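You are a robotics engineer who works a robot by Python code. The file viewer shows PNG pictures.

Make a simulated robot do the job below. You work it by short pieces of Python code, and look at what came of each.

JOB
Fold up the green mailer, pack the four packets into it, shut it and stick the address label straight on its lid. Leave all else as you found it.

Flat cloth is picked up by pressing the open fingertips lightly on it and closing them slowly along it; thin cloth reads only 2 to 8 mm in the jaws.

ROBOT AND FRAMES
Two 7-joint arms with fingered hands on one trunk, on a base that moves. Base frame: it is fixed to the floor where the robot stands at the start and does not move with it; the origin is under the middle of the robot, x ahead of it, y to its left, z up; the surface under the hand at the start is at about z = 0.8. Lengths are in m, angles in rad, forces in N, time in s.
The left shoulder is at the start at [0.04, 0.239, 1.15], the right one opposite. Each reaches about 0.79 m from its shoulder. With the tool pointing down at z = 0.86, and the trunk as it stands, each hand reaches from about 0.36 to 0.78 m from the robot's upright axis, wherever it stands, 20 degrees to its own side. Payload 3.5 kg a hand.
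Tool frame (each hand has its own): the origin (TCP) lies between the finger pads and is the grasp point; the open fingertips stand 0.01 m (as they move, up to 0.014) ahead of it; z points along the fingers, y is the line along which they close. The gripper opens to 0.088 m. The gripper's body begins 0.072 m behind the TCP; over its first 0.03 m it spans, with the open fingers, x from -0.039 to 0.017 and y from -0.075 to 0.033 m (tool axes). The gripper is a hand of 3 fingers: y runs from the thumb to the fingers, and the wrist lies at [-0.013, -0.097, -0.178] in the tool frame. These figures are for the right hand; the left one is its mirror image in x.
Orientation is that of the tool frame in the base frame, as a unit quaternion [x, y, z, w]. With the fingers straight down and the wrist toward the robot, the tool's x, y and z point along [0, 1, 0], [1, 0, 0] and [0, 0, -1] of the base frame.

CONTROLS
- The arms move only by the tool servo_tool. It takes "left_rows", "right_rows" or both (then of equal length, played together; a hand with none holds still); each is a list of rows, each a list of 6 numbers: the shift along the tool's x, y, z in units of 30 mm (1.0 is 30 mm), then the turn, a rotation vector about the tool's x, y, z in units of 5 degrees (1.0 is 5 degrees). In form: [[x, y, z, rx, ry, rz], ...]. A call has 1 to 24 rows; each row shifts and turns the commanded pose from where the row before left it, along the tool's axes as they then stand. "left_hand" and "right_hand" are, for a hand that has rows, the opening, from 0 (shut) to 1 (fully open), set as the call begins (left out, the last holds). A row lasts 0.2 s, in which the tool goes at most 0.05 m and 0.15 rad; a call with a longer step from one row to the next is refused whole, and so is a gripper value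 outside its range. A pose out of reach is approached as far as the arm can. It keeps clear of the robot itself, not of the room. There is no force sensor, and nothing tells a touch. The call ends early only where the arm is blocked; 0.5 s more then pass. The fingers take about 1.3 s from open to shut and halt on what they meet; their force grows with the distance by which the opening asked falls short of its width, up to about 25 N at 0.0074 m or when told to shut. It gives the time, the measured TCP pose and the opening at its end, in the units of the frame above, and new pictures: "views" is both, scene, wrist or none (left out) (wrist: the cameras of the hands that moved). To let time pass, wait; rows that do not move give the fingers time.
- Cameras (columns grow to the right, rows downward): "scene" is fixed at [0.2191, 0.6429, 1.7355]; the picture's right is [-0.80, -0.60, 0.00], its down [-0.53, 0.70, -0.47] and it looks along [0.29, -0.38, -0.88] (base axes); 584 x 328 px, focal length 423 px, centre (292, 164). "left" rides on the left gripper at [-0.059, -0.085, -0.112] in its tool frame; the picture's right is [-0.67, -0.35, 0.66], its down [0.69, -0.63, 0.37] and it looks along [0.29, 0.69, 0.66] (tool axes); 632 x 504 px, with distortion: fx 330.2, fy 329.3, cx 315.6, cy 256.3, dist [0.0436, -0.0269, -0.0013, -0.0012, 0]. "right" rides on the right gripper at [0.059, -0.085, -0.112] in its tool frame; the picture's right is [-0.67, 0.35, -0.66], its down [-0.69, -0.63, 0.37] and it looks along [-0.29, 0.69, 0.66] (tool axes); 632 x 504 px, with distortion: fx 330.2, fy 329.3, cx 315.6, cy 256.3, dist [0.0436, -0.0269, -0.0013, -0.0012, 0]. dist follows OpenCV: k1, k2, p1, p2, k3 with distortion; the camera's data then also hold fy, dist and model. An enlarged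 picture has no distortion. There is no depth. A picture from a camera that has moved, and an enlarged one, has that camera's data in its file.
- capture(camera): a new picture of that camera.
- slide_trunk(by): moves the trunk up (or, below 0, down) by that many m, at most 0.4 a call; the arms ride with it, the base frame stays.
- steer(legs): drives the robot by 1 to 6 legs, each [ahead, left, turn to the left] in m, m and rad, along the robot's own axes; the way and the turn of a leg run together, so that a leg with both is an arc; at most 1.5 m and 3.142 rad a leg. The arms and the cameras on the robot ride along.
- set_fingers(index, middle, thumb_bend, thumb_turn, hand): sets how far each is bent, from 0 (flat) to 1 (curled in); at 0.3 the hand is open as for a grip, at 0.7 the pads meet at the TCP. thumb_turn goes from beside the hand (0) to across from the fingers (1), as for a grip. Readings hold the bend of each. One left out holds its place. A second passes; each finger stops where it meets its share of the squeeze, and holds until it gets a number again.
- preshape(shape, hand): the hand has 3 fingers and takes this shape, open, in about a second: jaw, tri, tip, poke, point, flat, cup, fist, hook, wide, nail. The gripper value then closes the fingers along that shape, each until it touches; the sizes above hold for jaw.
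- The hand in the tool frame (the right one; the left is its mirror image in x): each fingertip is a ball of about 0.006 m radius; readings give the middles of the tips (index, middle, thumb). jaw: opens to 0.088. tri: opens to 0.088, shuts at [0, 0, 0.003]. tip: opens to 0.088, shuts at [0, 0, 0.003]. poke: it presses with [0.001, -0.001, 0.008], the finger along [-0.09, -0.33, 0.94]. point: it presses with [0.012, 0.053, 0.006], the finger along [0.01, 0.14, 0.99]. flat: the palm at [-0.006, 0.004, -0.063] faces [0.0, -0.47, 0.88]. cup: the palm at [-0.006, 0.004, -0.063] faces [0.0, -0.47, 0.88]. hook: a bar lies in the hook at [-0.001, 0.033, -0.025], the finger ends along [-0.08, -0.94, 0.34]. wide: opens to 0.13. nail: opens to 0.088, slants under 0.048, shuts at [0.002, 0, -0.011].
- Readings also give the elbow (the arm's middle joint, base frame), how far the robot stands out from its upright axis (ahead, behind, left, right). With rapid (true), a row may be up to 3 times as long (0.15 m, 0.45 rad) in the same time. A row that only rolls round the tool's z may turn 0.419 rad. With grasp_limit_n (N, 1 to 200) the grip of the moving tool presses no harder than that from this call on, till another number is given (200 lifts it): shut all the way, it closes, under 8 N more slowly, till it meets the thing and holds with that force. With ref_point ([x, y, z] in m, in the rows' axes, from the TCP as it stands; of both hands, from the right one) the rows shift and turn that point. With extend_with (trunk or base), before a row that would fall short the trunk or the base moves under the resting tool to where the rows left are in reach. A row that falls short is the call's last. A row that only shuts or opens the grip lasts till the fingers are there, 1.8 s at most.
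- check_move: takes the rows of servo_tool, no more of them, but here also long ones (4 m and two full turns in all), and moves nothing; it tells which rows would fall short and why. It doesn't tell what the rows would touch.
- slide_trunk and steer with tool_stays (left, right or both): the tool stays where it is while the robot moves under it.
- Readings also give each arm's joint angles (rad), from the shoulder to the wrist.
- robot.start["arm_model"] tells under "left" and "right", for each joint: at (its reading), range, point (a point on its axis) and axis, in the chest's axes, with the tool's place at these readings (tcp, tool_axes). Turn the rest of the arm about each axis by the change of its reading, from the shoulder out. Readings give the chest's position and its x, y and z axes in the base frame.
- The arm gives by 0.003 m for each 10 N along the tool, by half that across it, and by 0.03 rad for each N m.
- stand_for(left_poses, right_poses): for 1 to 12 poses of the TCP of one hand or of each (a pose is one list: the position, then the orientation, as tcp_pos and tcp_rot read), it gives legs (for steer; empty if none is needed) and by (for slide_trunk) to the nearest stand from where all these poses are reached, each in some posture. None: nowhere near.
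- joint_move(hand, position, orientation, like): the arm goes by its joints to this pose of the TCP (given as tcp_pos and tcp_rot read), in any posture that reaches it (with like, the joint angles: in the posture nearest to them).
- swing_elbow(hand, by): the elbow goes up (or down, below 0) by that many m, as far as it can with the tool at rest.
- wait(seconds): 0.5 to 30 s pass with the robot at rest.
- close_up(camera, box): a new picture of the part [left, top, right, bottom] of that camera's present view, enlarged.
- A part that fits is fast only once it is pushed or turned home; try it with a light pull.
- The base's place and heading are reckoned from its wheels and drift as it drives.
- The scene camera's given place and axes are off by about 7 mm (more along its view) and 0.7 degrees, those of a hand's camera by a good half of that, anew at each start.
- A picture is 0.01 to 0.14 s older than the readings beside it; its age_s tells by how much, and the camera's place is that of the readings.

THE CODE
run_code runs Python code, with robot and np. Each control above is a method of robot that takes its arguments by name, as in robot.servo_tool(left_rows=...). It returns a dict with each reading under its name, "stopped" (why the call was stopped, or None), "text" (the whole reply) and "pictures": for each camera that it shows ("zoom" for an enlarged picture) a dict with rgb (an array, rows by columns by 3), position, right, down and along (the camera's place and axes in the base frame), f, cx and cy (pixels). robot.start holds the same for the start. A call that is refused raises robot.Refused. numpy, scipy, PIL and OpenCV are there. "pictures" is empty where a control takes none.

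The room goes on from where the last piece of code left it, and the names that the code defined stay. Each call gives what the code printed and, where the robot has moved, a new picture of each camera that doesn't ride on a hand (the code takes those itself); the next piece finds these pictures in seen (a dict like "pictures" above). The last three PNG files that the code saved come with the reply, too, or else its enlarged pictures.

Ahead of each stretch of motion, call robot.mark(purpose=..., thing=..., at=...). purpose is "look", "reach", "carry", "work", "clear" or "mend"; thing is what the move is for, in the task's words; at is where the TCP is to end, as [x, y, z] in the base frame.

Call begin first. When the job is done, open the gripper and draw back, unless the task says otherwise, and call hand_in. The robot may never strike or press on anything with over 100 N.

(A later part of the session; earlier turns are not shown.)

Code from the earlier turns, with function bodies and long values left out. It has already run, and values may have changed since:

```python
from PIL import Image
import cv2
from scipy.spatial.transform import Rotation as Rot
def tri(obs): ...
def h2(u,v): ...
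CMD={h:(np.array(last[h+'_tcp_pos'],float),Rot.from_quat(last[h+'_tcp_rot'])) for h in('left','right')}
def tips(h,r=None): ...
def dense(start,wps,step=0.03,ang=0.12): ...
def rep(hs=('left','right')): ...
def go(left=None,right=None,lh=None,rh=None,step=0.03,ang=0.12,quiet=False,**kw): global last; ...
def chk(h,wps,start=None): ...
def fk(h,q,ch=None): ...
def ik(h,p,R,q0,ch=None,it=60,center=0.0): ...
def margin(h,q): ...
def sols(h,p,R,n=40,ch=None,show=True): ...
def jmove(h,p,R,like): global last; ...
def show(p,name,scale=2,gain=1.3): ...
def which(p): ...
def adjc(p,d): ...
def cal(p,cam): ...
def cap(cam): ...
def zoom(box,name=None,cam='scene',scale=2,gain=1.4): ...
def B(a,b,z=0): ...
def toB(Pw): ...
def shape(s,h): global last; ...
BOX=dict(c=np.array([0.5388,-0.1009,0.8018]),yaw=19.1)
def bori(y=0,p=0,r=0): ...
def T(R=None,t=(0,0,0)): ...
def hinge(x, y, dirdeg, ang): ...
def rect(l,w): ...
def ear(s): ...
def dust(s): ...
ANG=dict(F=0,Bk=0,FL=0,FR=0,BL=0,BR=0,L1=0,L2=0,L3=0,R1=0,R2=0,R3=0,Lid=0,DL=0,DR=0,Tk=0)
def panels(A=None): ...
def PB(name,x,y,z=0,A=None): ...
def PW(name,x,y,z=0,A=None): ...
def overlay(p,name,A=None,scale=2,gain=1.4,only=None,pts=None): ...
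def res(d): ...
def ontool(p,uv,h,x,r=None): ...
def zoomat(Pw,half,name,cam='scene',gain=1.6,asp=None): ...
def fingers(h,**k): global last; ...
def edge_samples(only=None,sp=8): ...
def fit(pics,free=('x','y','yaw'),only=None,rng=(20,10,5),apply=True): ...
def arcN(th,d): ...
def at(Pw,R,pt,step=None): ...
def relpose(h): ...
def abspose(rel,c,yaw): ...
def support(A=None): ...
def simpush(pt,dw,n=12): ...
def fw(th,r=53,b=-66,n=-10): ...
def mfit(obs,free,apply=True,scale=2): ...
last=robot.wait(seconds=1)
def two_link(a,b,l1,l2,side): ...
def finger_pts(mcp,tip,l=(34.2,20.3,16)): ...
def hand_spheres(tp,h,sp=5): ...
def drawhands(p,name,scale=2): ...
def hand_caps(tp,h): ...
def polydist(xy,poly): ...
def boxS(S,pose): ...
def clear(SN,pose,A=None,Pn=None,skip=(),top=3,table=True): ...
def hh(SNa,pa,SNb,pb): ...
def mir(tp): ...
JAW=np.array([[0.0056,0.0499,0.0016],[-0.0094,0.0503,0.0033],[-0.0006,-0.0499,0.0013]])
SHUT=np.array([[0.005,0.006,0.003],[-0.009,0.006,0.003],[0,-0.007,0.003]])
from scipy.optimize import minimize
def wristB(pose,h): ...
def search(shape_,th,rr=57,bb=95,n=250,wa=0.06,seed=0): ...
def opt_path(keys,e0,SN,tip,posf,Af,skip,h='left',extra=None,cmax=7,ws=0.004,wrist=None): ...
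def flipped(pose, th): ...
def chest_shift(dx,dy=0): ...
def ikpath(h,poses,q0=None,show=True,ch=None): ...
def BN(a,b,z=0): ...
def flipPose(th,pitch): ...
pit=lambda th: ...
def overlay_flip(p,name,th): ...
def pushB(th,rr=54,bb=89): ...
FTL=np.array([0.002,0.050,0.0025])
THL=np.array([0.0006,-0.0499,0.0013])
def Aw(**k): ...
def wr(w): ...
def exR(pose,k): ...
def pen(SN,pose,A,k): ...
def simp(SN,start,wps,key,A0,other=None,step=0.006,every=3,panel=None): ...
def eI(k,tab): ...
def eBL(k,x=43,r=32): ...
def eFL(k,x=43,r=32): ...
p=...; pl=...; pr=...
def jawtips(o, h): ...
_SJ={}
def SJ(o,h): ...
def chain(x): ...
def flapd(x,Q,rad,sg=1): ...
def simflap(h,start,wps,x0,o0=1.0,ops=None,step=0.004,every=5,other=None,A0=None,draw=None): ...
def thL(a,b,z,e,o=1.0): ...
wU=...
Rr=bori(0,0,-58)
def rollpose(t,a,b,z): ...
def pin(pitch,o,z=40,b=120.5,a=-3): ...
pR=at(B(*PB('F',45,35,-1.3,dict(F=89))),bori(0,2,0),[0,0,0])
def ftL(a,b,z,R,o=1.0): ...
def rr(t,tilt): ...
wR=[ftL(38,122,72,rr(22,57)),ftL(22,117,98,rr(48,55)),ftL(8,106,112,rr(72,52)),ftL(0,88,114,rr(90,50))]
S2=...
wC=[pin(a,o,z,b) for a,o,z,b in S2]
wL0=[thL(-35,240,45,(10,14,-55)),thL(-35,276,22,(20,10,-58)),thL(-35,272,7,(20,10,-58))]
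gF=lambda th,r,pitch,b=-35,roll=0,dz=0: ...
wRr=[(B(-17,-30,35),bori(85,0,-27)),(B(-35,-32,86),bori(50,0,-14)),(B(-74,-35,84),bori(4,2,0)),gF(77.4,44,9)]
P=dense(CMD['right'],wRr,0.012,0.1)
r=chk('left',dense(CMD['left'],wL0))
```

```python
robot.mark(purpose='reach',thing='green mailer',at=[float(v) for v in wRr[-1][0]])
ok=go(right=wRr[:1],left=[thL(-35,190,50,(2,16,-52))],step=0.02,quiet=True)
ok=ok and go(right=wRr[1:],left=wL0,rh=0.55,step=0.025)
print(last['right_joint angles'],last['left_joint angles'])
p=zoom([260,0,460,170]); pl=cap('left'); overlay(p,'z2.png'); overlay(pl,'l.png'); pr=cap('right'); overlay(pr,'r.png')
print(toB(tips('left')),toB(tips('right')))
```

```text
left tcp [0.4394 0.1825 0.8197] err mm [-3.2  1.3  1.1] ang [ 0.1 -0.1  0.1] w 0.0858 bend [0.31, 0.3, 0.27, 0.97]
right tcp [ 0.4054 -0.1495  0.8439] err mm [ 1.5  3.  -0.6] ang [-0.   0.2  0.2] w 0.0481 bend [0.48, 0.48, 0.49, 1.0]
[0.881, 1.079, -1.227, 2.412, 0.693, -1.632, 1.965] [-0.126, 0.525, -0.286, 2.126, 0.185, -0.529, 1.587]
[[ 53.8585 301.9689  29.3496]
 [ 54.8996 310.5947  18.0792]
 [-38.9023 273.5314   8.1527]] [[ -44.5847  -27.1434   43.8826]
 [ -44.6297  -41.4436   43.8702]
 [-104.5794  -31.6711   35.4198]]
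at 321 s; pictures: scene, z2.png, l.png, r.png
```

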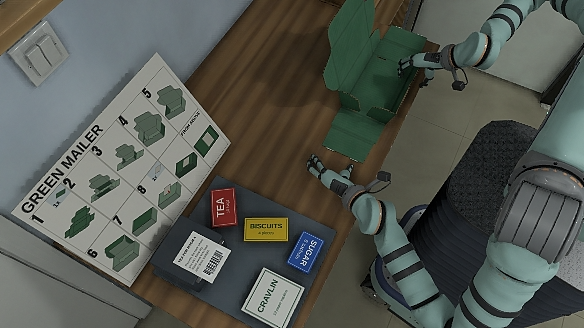

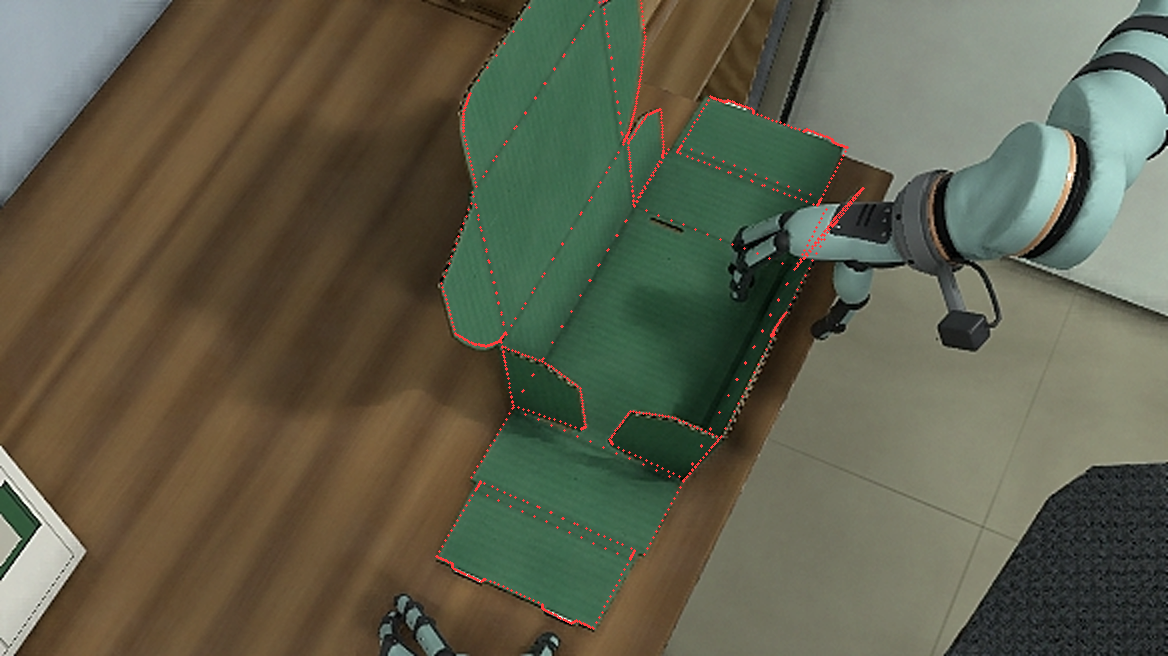

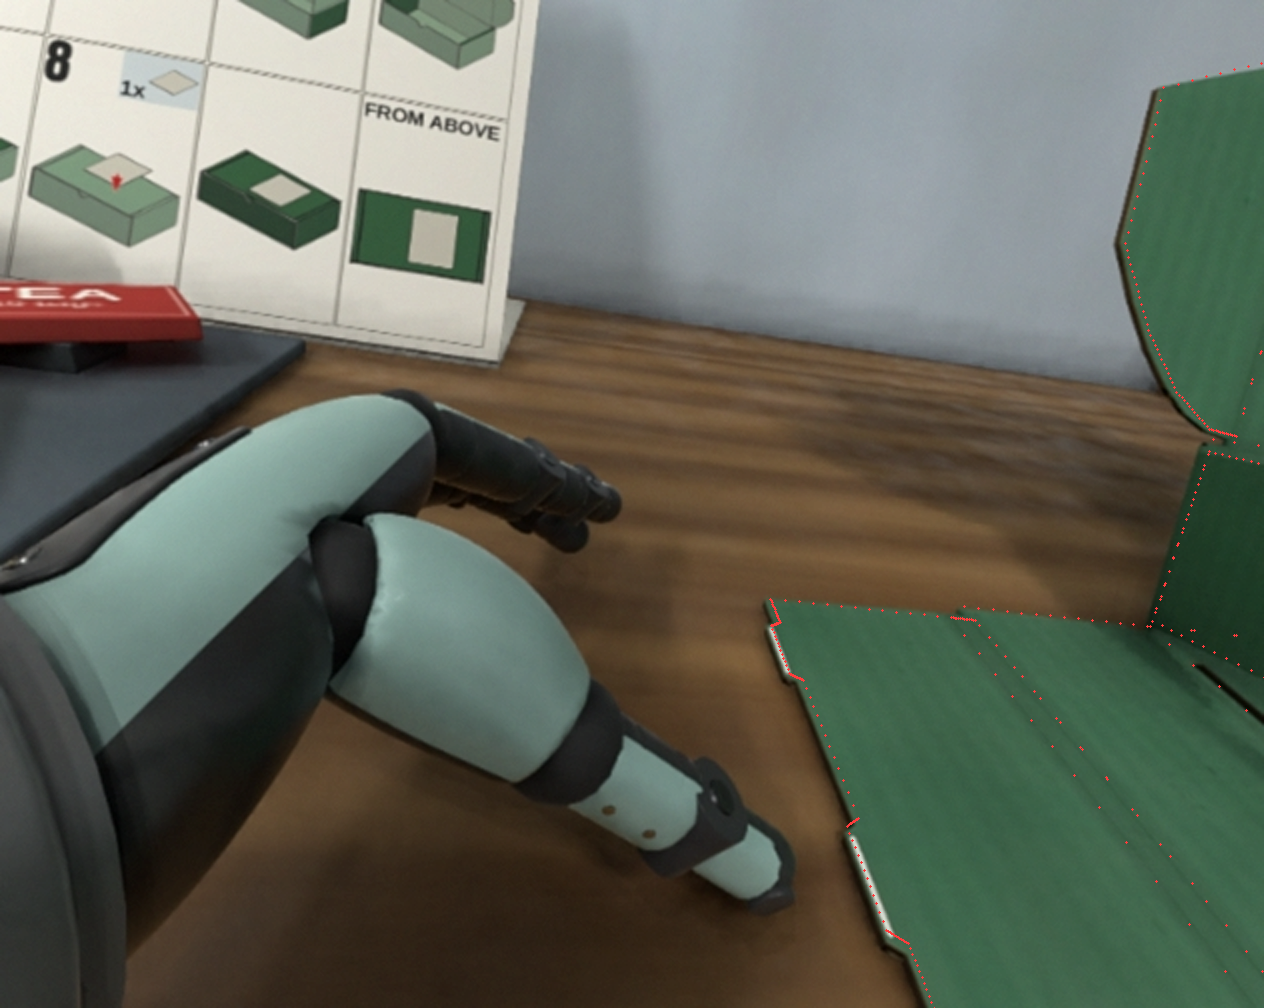

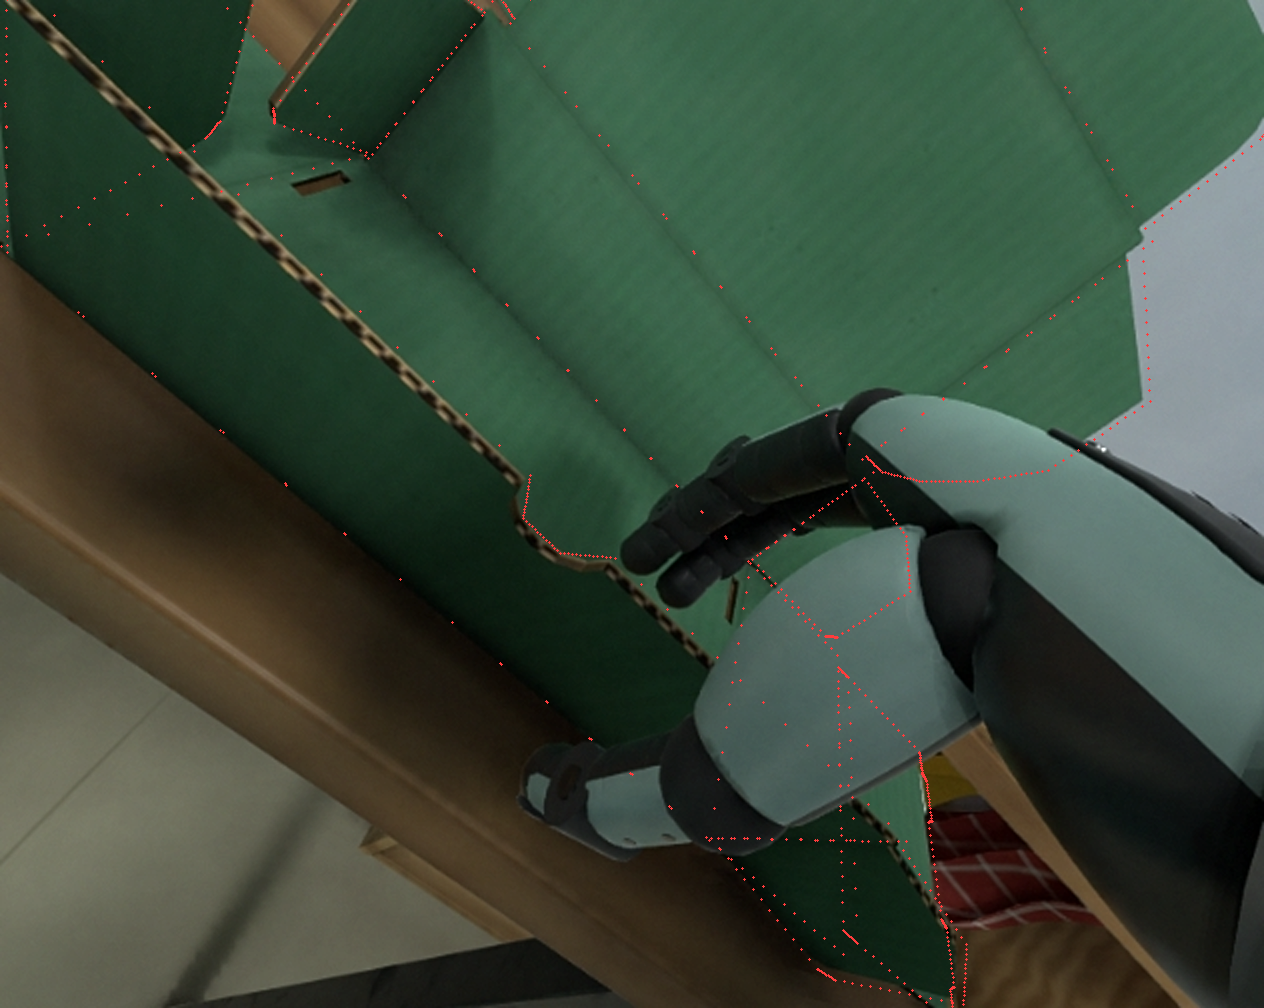

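```python
z1=zoom([150,60,270,156],'s1.png',cam='left',gain=1.0)
z2=zoom([0,0,200,160],'s2.png',cam='left',gain=1.1)
z3=zoom([400,390,500,470],'s3.png',cam='left',gain=1.5)
```

```text
at 321 s; pictures: s1.png, s2.png, s3.png
```

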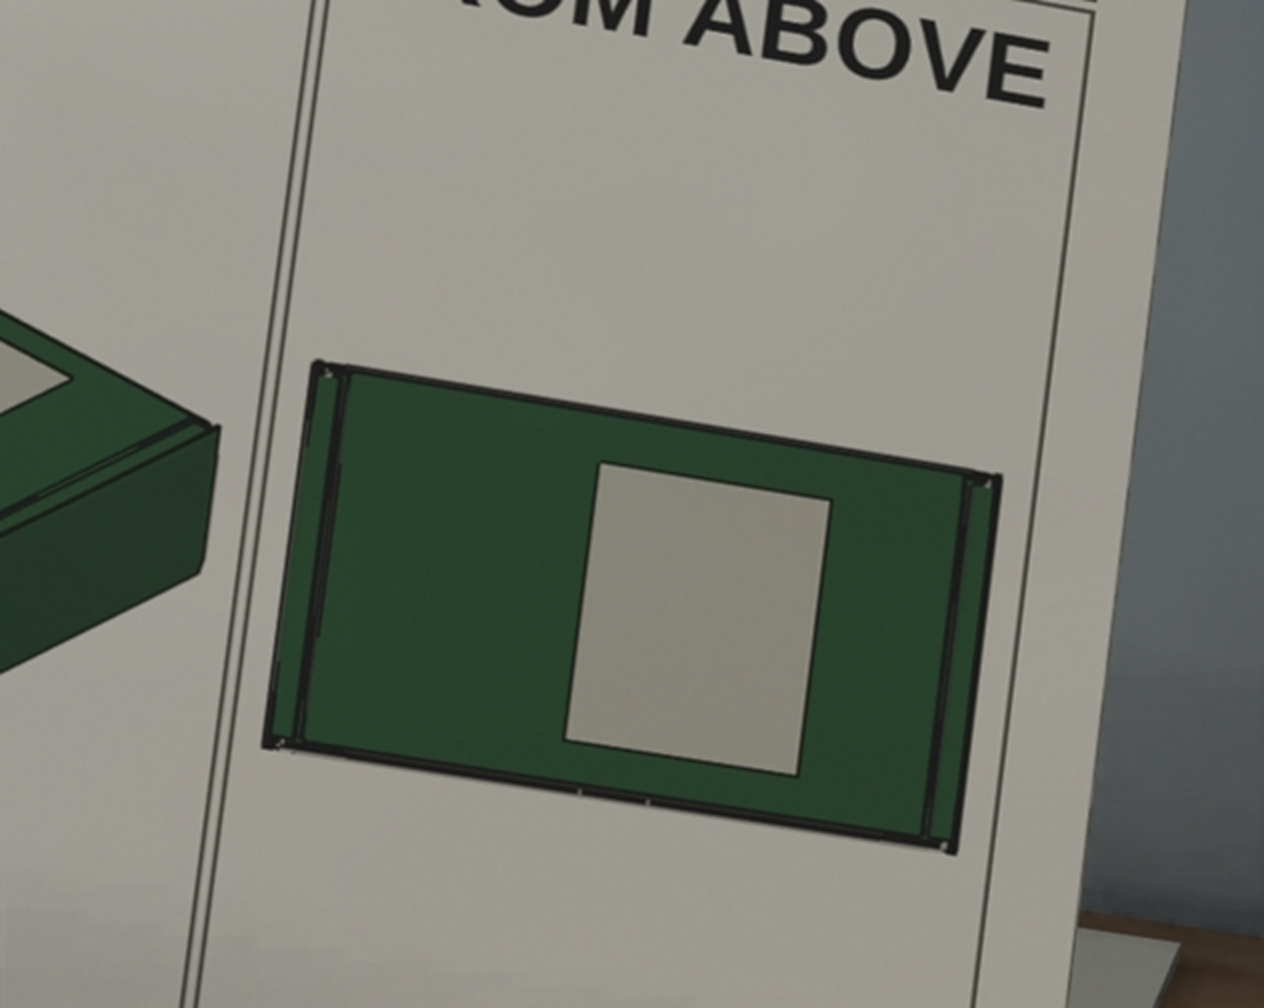

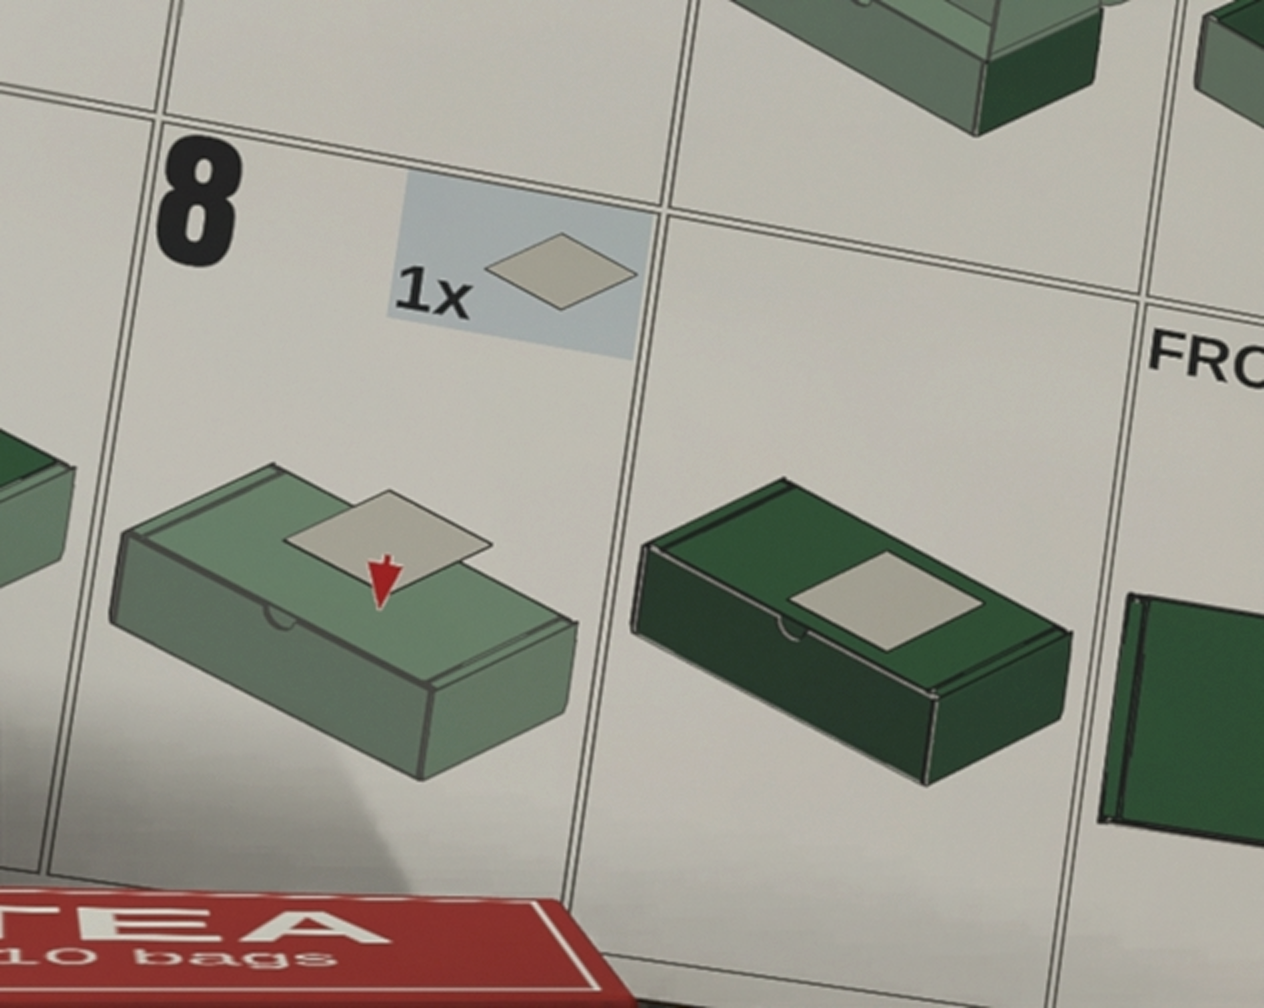

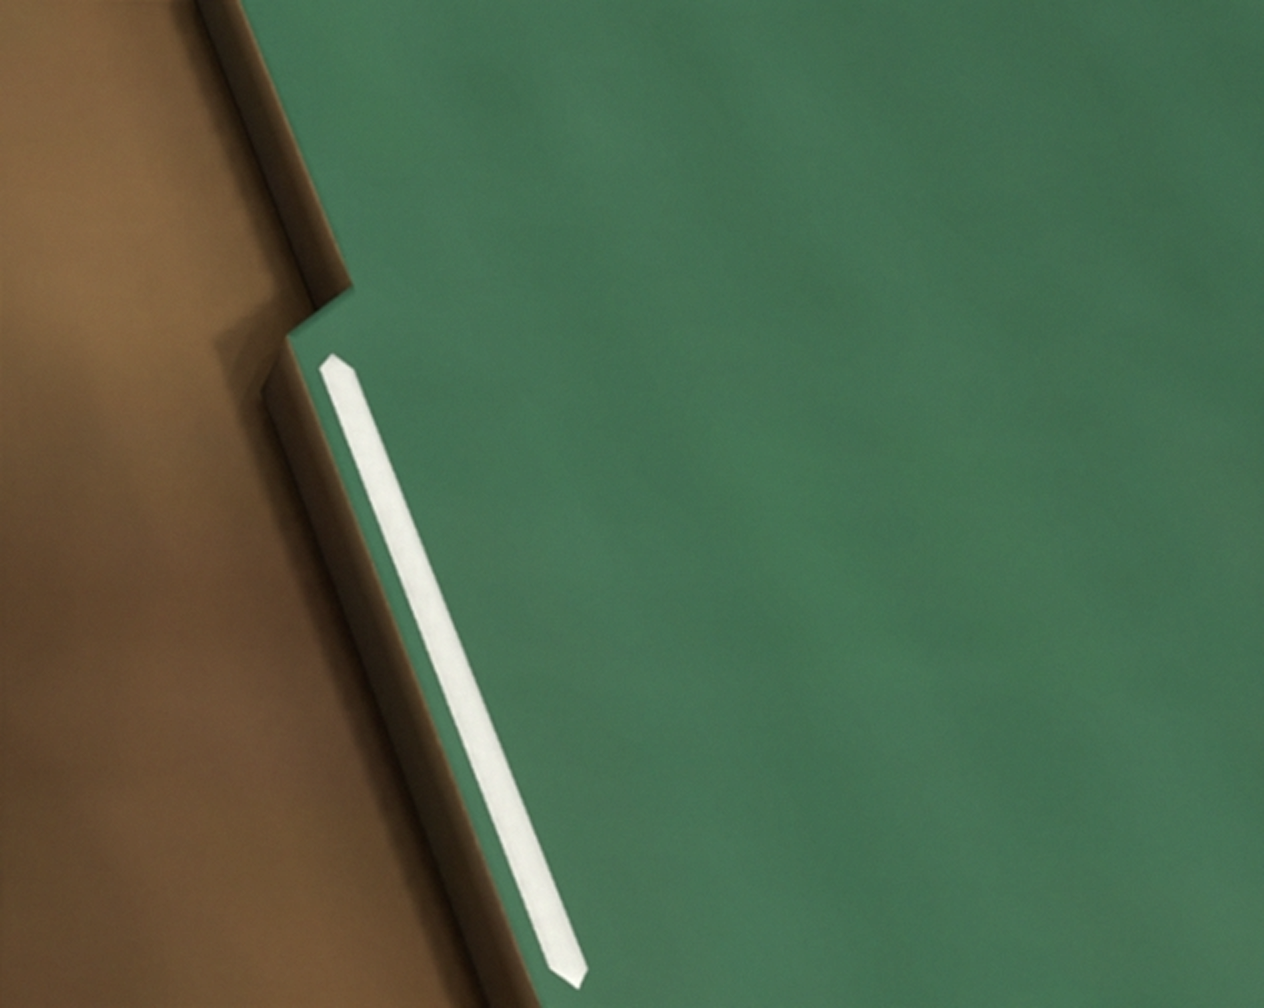

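```python
Hm=cv2.getPerspectiveTransform(np.float32([[315,363],[1000,478],[955,851],[265,745]]),np.float32([[66.5,112],[66.5,-112],[-66.5,-112],[-66.5,112]]))
LQ=cv2.perspectiveTransform(np.float32([[[600,462],[832,500],[797,776],[565,740],[348,375],[966,482],[580,792],[648,802]]]),Hm)[0]; print(LQ.round(1),LQ[:4].mean(0))
robot.mark(purpose='work',thing='green mailer',at=[float(v) for v in B(-66,-35,70)])
last=robot.servo_tool(right_rows=[[0,0,0,0,0,0]],right_hand=0.0,grasp_limit_n=22); rep(['right'])
p0=CMD['right'][0].copy(); b0=toB(p0); print(b0)
w=[(B(b0[0]+5,b0[1],b0[2]+13),bori(0,5,1.2)),(B(b0[0]+10,b0[1],b0[2]+26),bori(0,0,2.5))]
go(right=w,step=0.007)
p=zoom([260,0,460,170],'z1.png'); pl=cap('left'); show(pl,'l.png')
```

```text
[[  48.8   18.1]
 [  49.   -58. ]
 [ -48.9  -57.7]
 [ -49.    18.1]
 [  64.3  101.2]
 [  63.1 -101. ]
 [ -66.    11.2]
 [ -65.9  -10.8]] [ -0.029  -19.8759]
right tcp [ 0.4052 -0.1496  0.8438] err mm [ 1.3  2.9 -0.7] ang [-0.1  0.4  0.2] w 0.0023 bend [0.71, 0.71, 0.67, 1.0]
[-76.367  -35.      42.6568]
right tcp [ 0.4136 -0.1495  0.8715] err mm [-0.2  1.5  1. ] ang [ 0.   0.1 -0.2] w 0.0001 bend [0.71, 0.71, 0.67, 1.0]
at 325 s; pictures: scene, z1.png, l.png
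```

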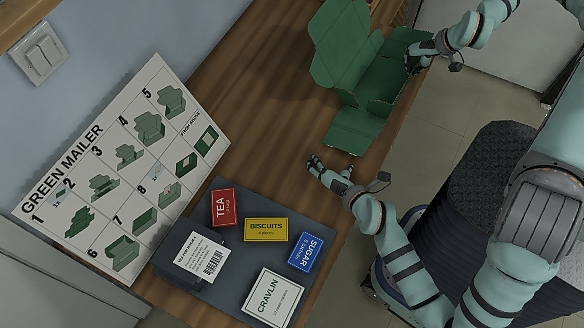

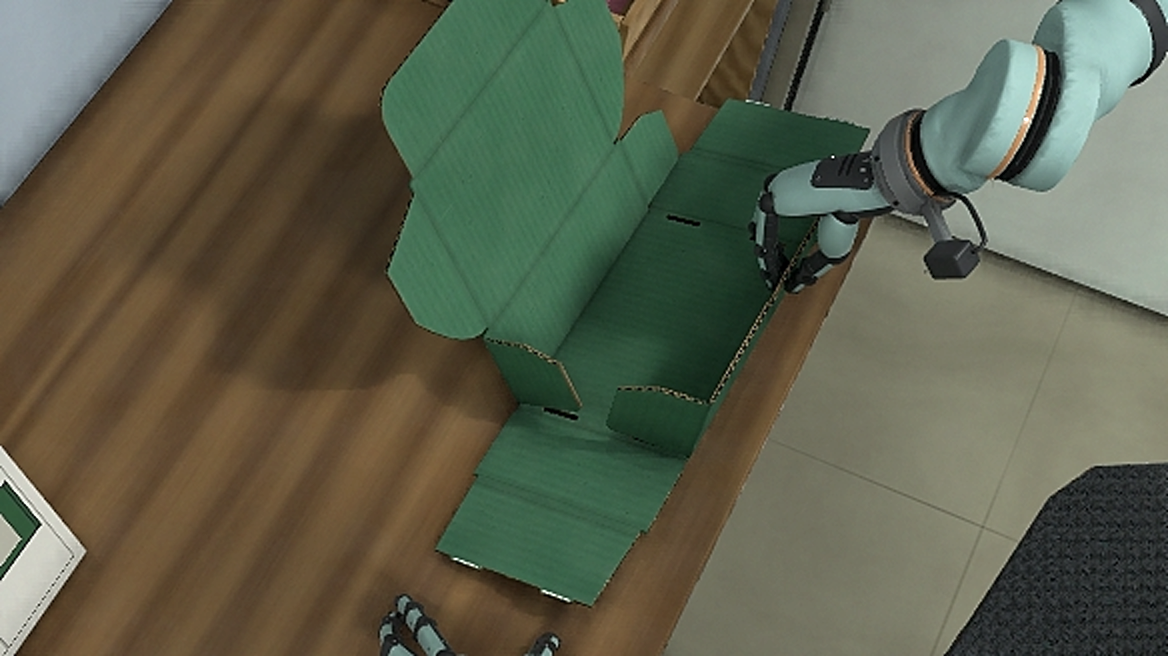

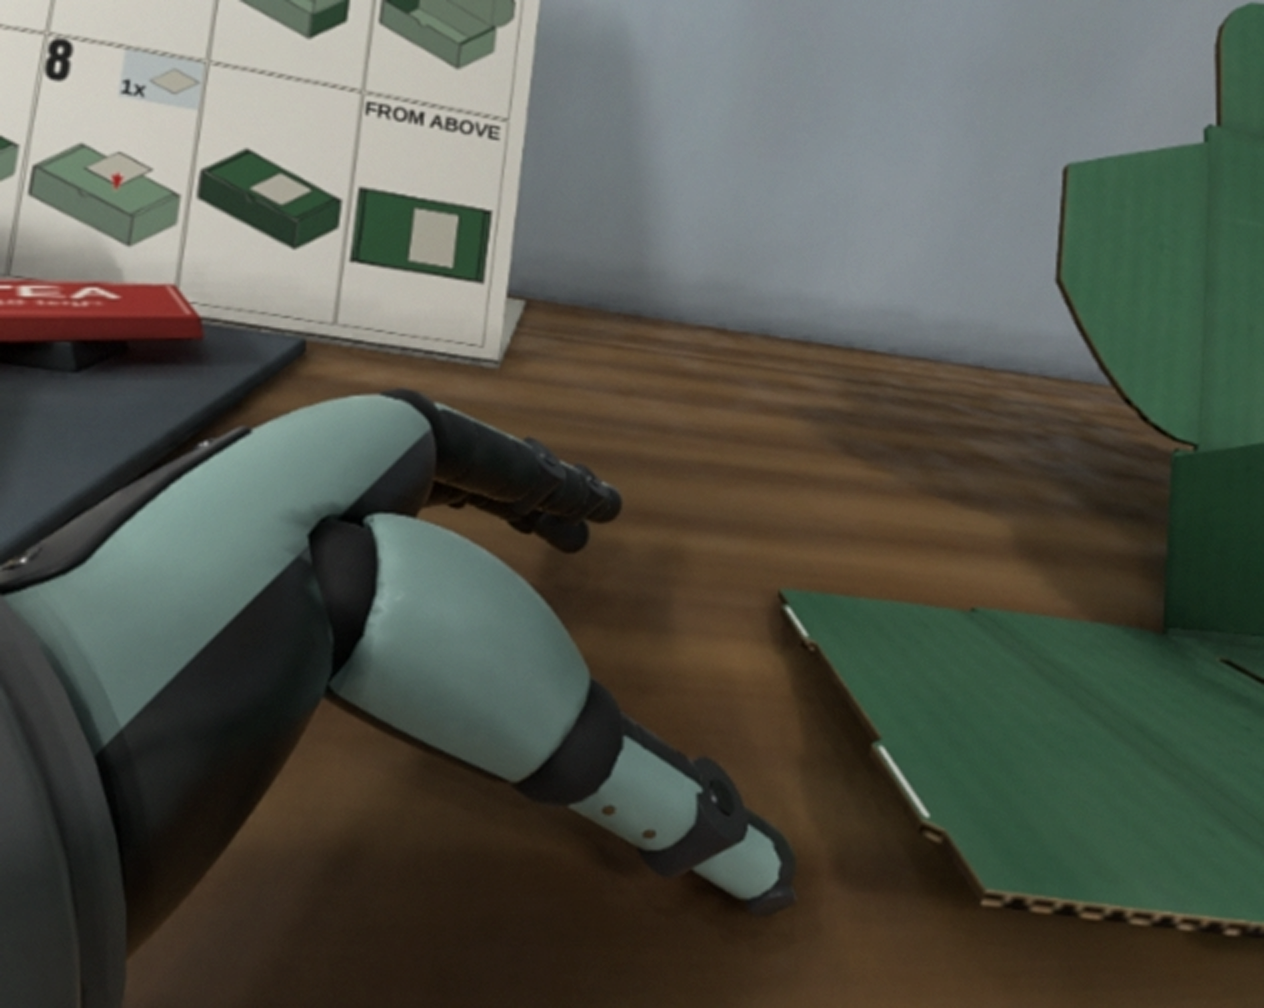

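```python
c1=tri([(p,h2(594,604)),(pl,h2(985,892))]); c2=tri([(p,h2(436,550)),(pl,h2(779,591))])
print(c1,c2)
for c in (c1,c2): print(toB(c[0] if isinstance(c,tuple) else c))
```

```text
(array([0.3853, 0.1282, 0.8277]), [0.0009435301288469178, 0.0009435301288468426]) (array([0.498 , 0.1425, 0.8034]), [0.00017981635751482288, 0.00017981635751479808])
[-53.7304 245.4165  25.851 ]
[ 59.8586 243.0242   1.6303]
at 325 s; pictures: none, as the robot has not moved
```

```python
robot.mark(purpose='reach',thing='green mailer',at=[float(v) for v in thL(-38,226,6,(20,10,-58))[0]])
ok=go(left=[thL(-38,226,6,(20,10,-58))],step=0.015,quiet=True)
robot.mark(purpose='work',thing='green mailer',at=[float(v) for v in thL(-38,205,7,(17,9,-58))[0]])
ok=ok and go(left=[thL(-38,205,7,(17,9,-58),)+(0.006,)],right=[(B(-66,-35,41),bori(0,1,0),0.007)])
p=zoom([260,0,460,170]); pl=cap('left'); pr=cap('right')
ANG.update(F=88,L1=14,L2=6,L3=6,Bk=72)
overlay(p,'z2.png'); overlay(pl,'l.png'); overlay(pr,'r.png')
```

```text
left tcp [0.4527 0.1129 0.8179] err mm [1.9 0.6 0.1] ang [-0.1 -0.1 -0.2] w 0.085 bend [0.31, 0.3, 0.23, 0.98]
right tcp [ 0.4148 -0.1521  0.8432] err mm [ 0.6 -1.1  0.4] ang [ 0.3 -0.3 -0.2] w 0.0001 bend [0.71, 0.71, 0.67, 1.0]
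at 328 s; pictures: scene, z2.png, l.png, r.png
```

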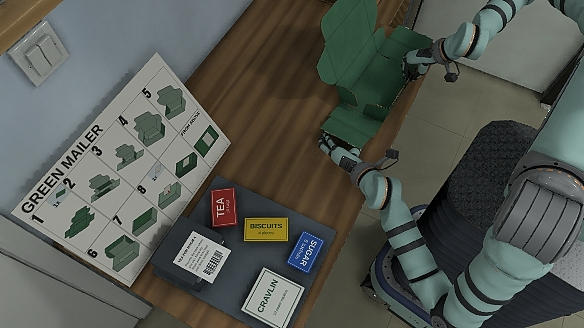

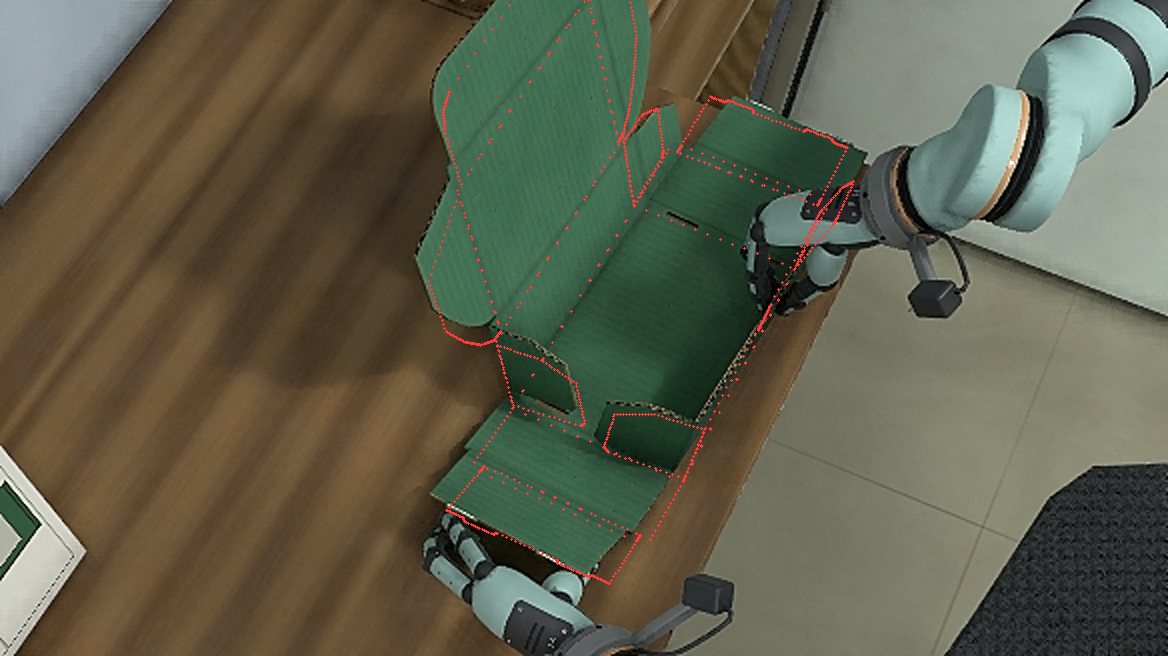

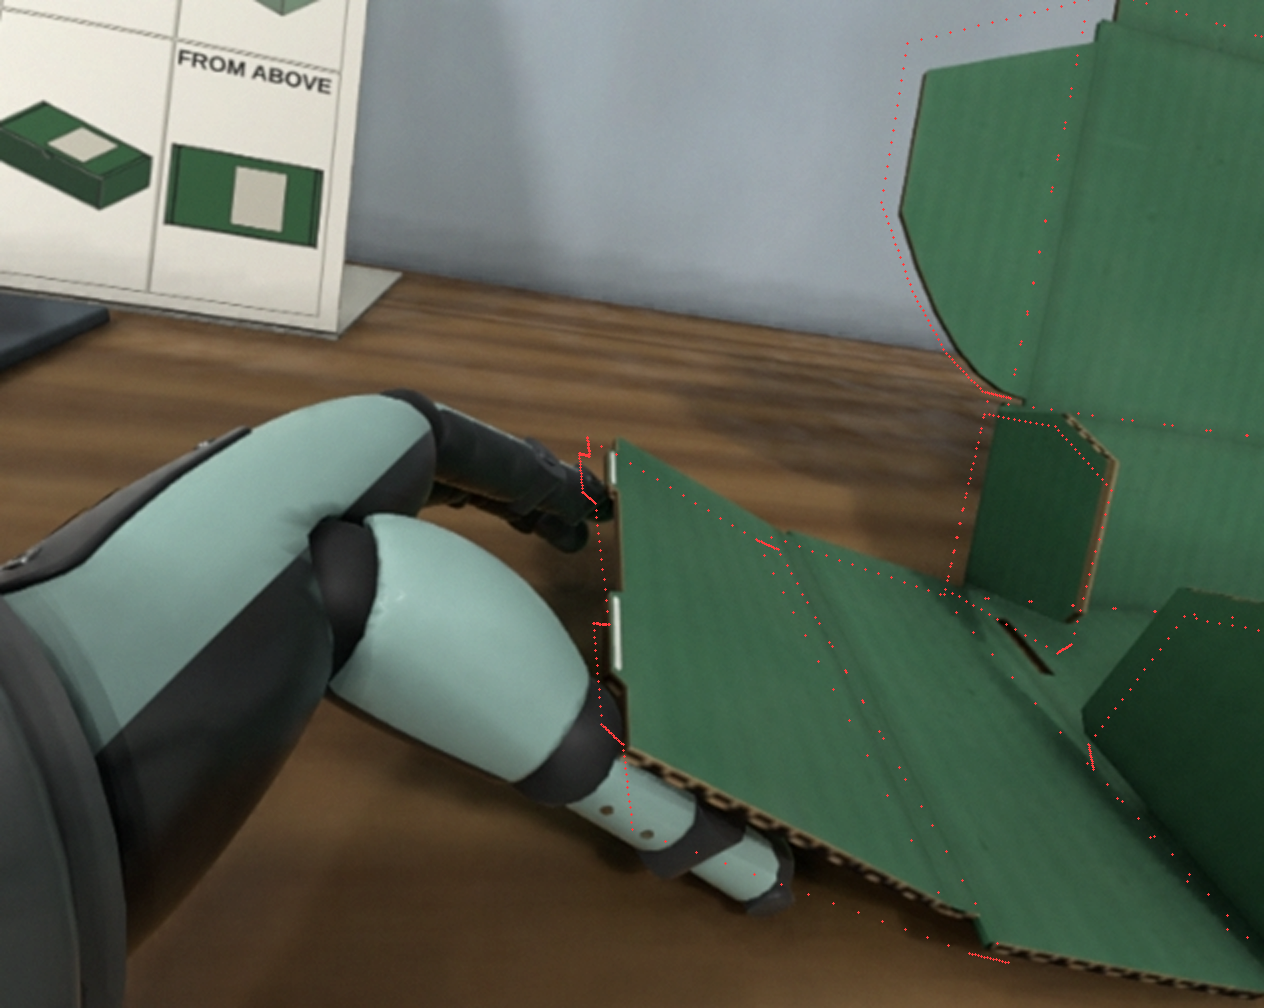

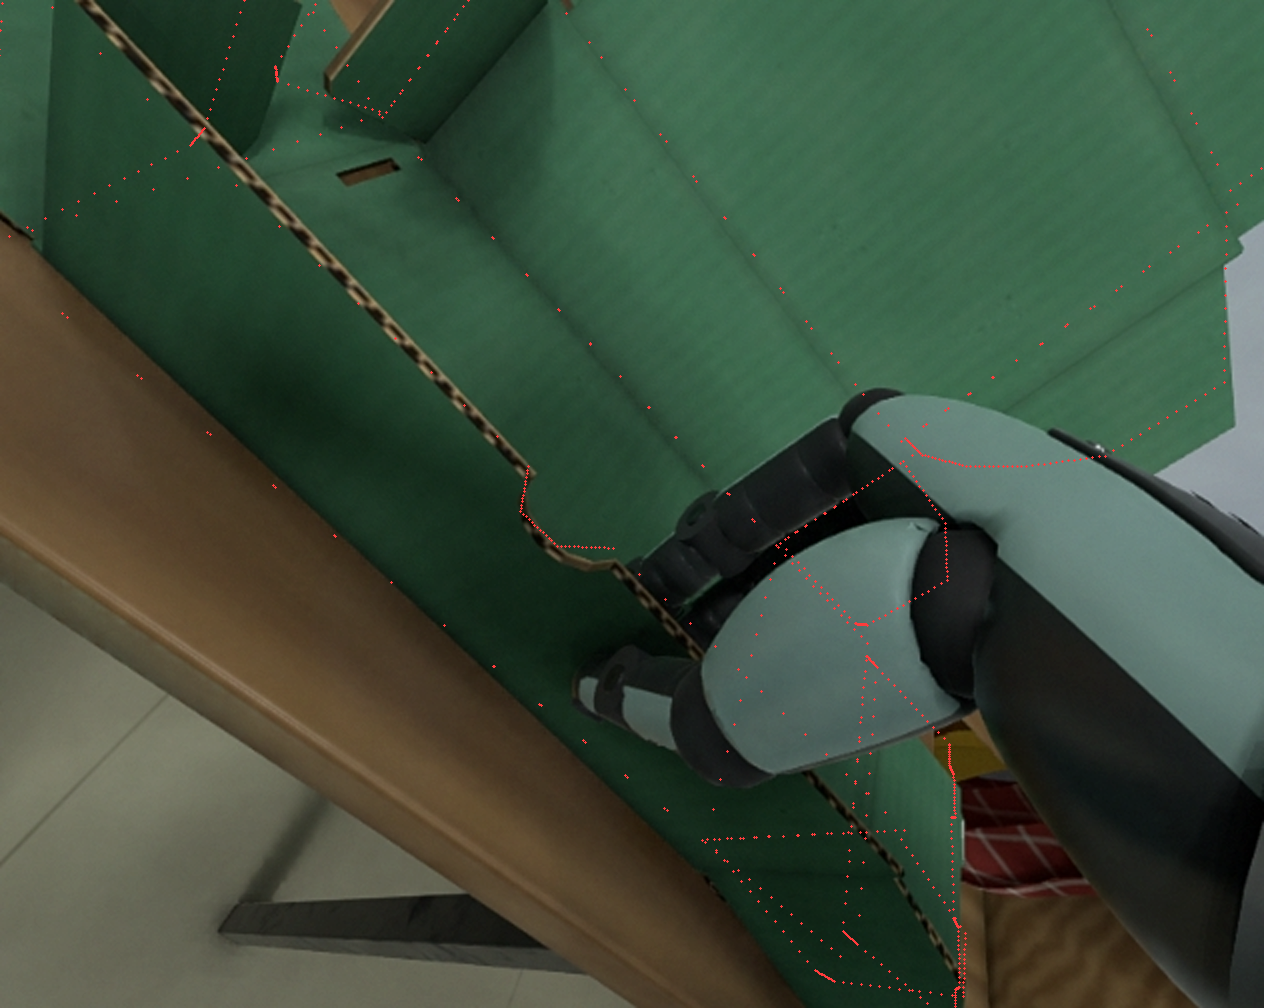

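```python
ps=zoom([290,0,490,170])
obs=[(p,'base',(47.1,-104.5),(667,214)),(p,'base',(20.5,-104.5),(698,226)),(p,'R3',(60.8,58.2),(733,97)),(p,'L1',(67.4,-65.5),(465,447)),(p,'L3',(60.8,-58.2),(431,494)),(p,'L3',(60.8,58.2),(591,569)),
 (pl,'base',(47.1,104.5),(1002,620)),(pl,'base',(20.5,104.5),(1048,674)),(pl,'L1',(67.4,-65.5),(788,531)),(pl,'L1',(67.4,65.5),(992,944)),(pl,'L3',(60.8,58.2),(629,748)),(pl,'L3',(60.8,-58.2),(620,440)),
 (pr,'base',(47.1,104.5),(395,164)),(pr,'base',(20.5,104.5),(341,181)),(pl,'DL',(55,-53.6),(903,214)),(pl,'DL',(55,-97),(926,74)),(pl,'BL',(59.7,-45.4),(1117,461)),(pl,'BL',(59.7,-6.1),(1088,610)),(pl,'FL',(59.7,45.4,-2.5),(1182,590)),(pl,'FL',(59.7,6.1,-2.5),(1082,710)),(p,'F',(63.7,-108.3,-1),(698,420))]
mfit(obs,['x','y','z','yaw','L1','L2','L3','Bk','Lid','BL','FL','F'],apply=False)
mfit(obs,['x','y','yaw','L1','L2','L3','Bk','Lid','BL','FL','F'])
print(BOX); overlay(p,'z2.png'); overlay(pl,'l.png')
```

```text
{'x': 1.5, 'y': -7.2, 'z': -0.4, 'yaw': -3.8, 'L1': 10.6, 'L2': -10.2, 'L3': 26.7, 'Bk': 67.4, 'Lid': 1.3, 'BL': 85.6, 'FL': 84.1, 'F': 86.6} res mm 4.0
{'x': 1.4, 'y': -7.2, 'yaw': -3.8, 'L1': 10.3, 'L2': -11.5, 'L3': 28.5, 'Bk': 67.6, 'Lid': 0.3, 'BL': 85.4, 'FL': 84.0, 'F': 86.8} res mm 4.0
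{'c': array([ 0.4757, -0.1139,  0.8018]), 'yaw': 4.586303581066262}
at 328 s; pictures: z2.png, l.png
```

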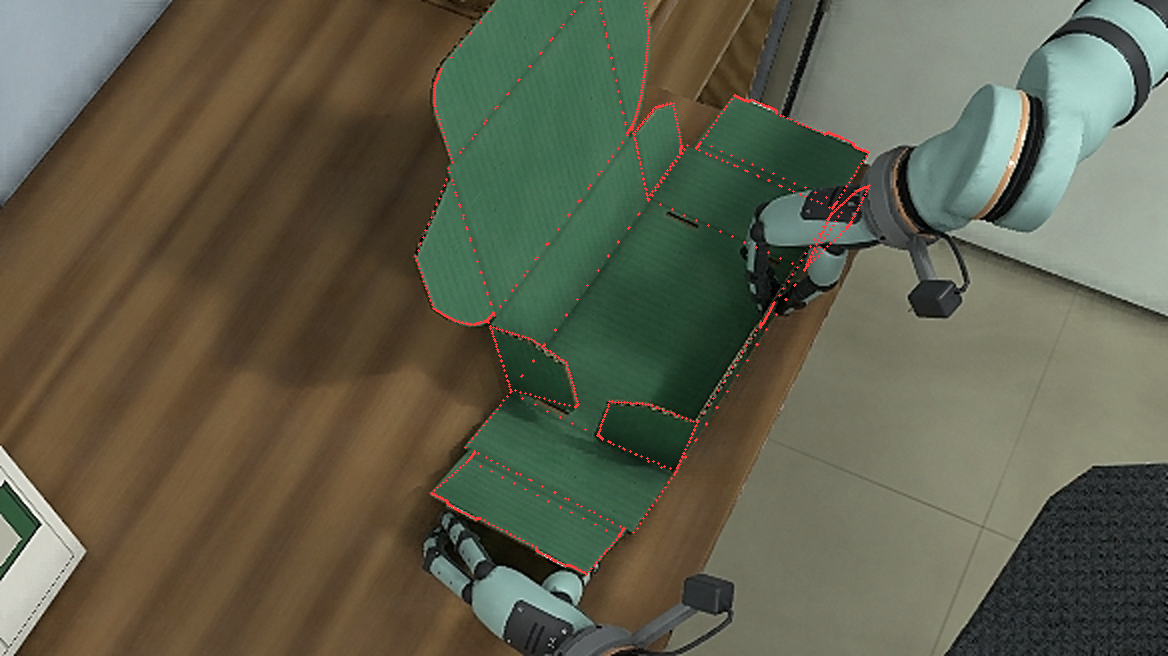

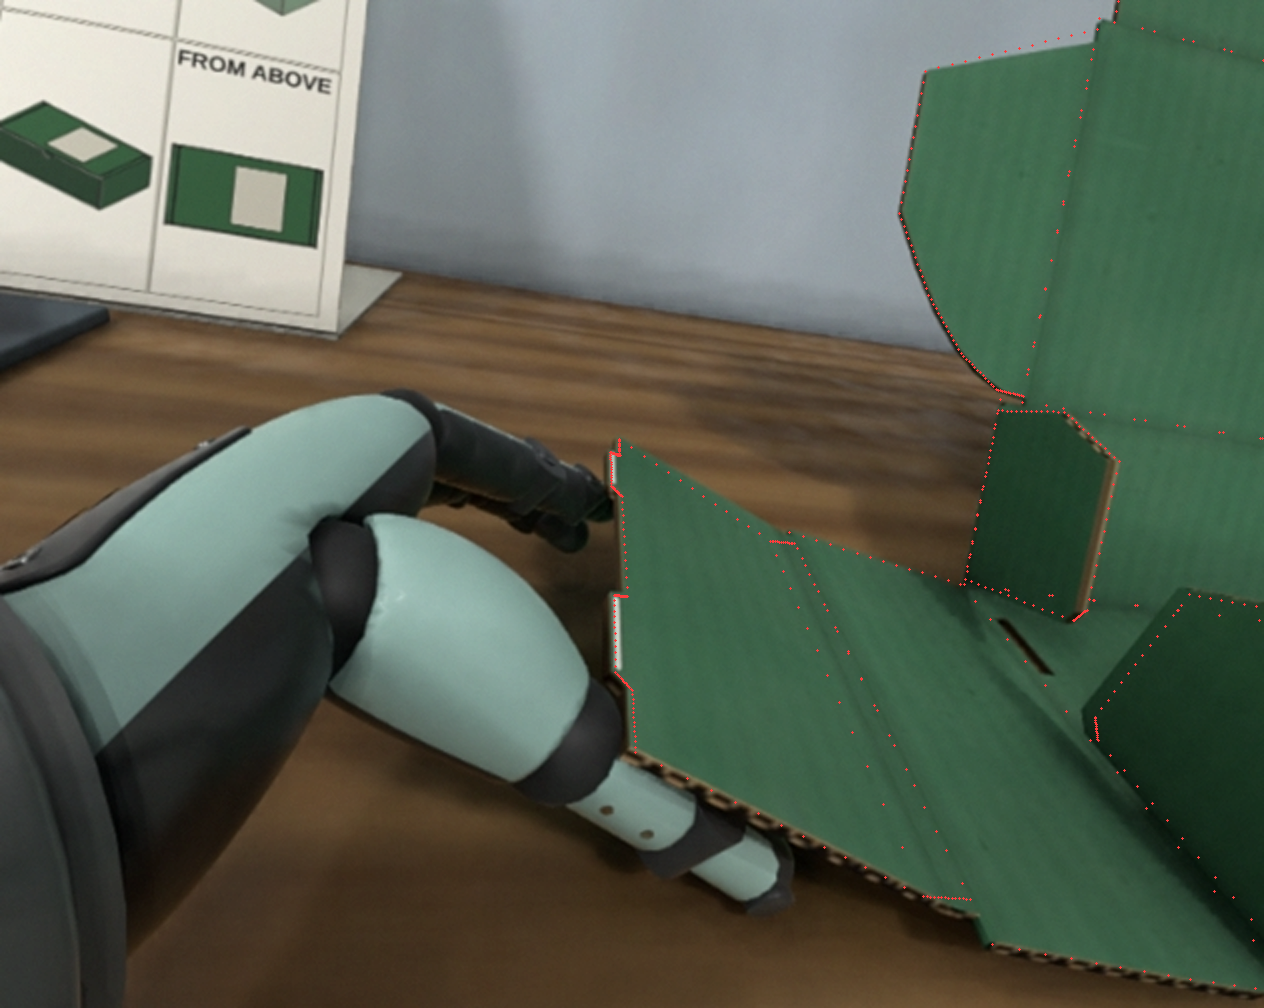

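```python
ANG.update(L2=8,L3=8)
print(toB(tips('left')),toB(tips('right')))
wU=[thL(-46,182,12,(9,4,-58)),thL(-49,157,26,(2,0,-58)),thL(-49,139,38,(0,0,-58)),thL(-49,124,42,(0,0,-58))]
robot.mark(purpose='work',thing='green mailer',at=[float(v) for v in wU[-1][0]])
go(right=[(CMD['right'][0]+[0,0,-0.0045],CMD['right'][1],0.0025)])
go(left=wU,step=0.01)
rep(['right'])
p=zoom([260,0,460,170]); pl=cap('left'); pr=cap('right')
ANG.update(L1=87,L2=6,L3=6,FL=88,BL=88)
overlay(p,'z2.png'); overlay(pl,'l.png'); overlay(pr,'r.png')
```

```text
[[ 42.1751 239.5249  26.5191]
 [ 42.2032 247.6813  15.3261]
 [-51.7614 208.7777   6.9222]] [[-62.0214 -28.291   39.0659]
 [-61.8219 -43.7035  37.6859]
 [-71.4138 -33.6941  39.5236]]
right tcp [ 0.4147 -0.1505  0.843 ] err mm [0.5 0.5 4.7] ang [ 0.2 -0.5 -0.2] w 0.0004 bend [0.72, 0.72, 0.67, 1.0]
left tcp [0.4673 0.0095 0.8479] err mm [ 0.7 -1.1  2.9] ang [0.2 0.2 0.2] w 0.0822 bend [0.28, 0.3, 0.35, 0.97]
right tcp [ 0.4146 -0.1503  0.8437] err mm [0.4 0.7 5.4] ang [ 0.1 -0.5 -0.2] w 0.0 bend [0.71, 0.72, 0.67, 1.0]
at 332 s; pictures: scene, z2.png, l.png, r.png
```

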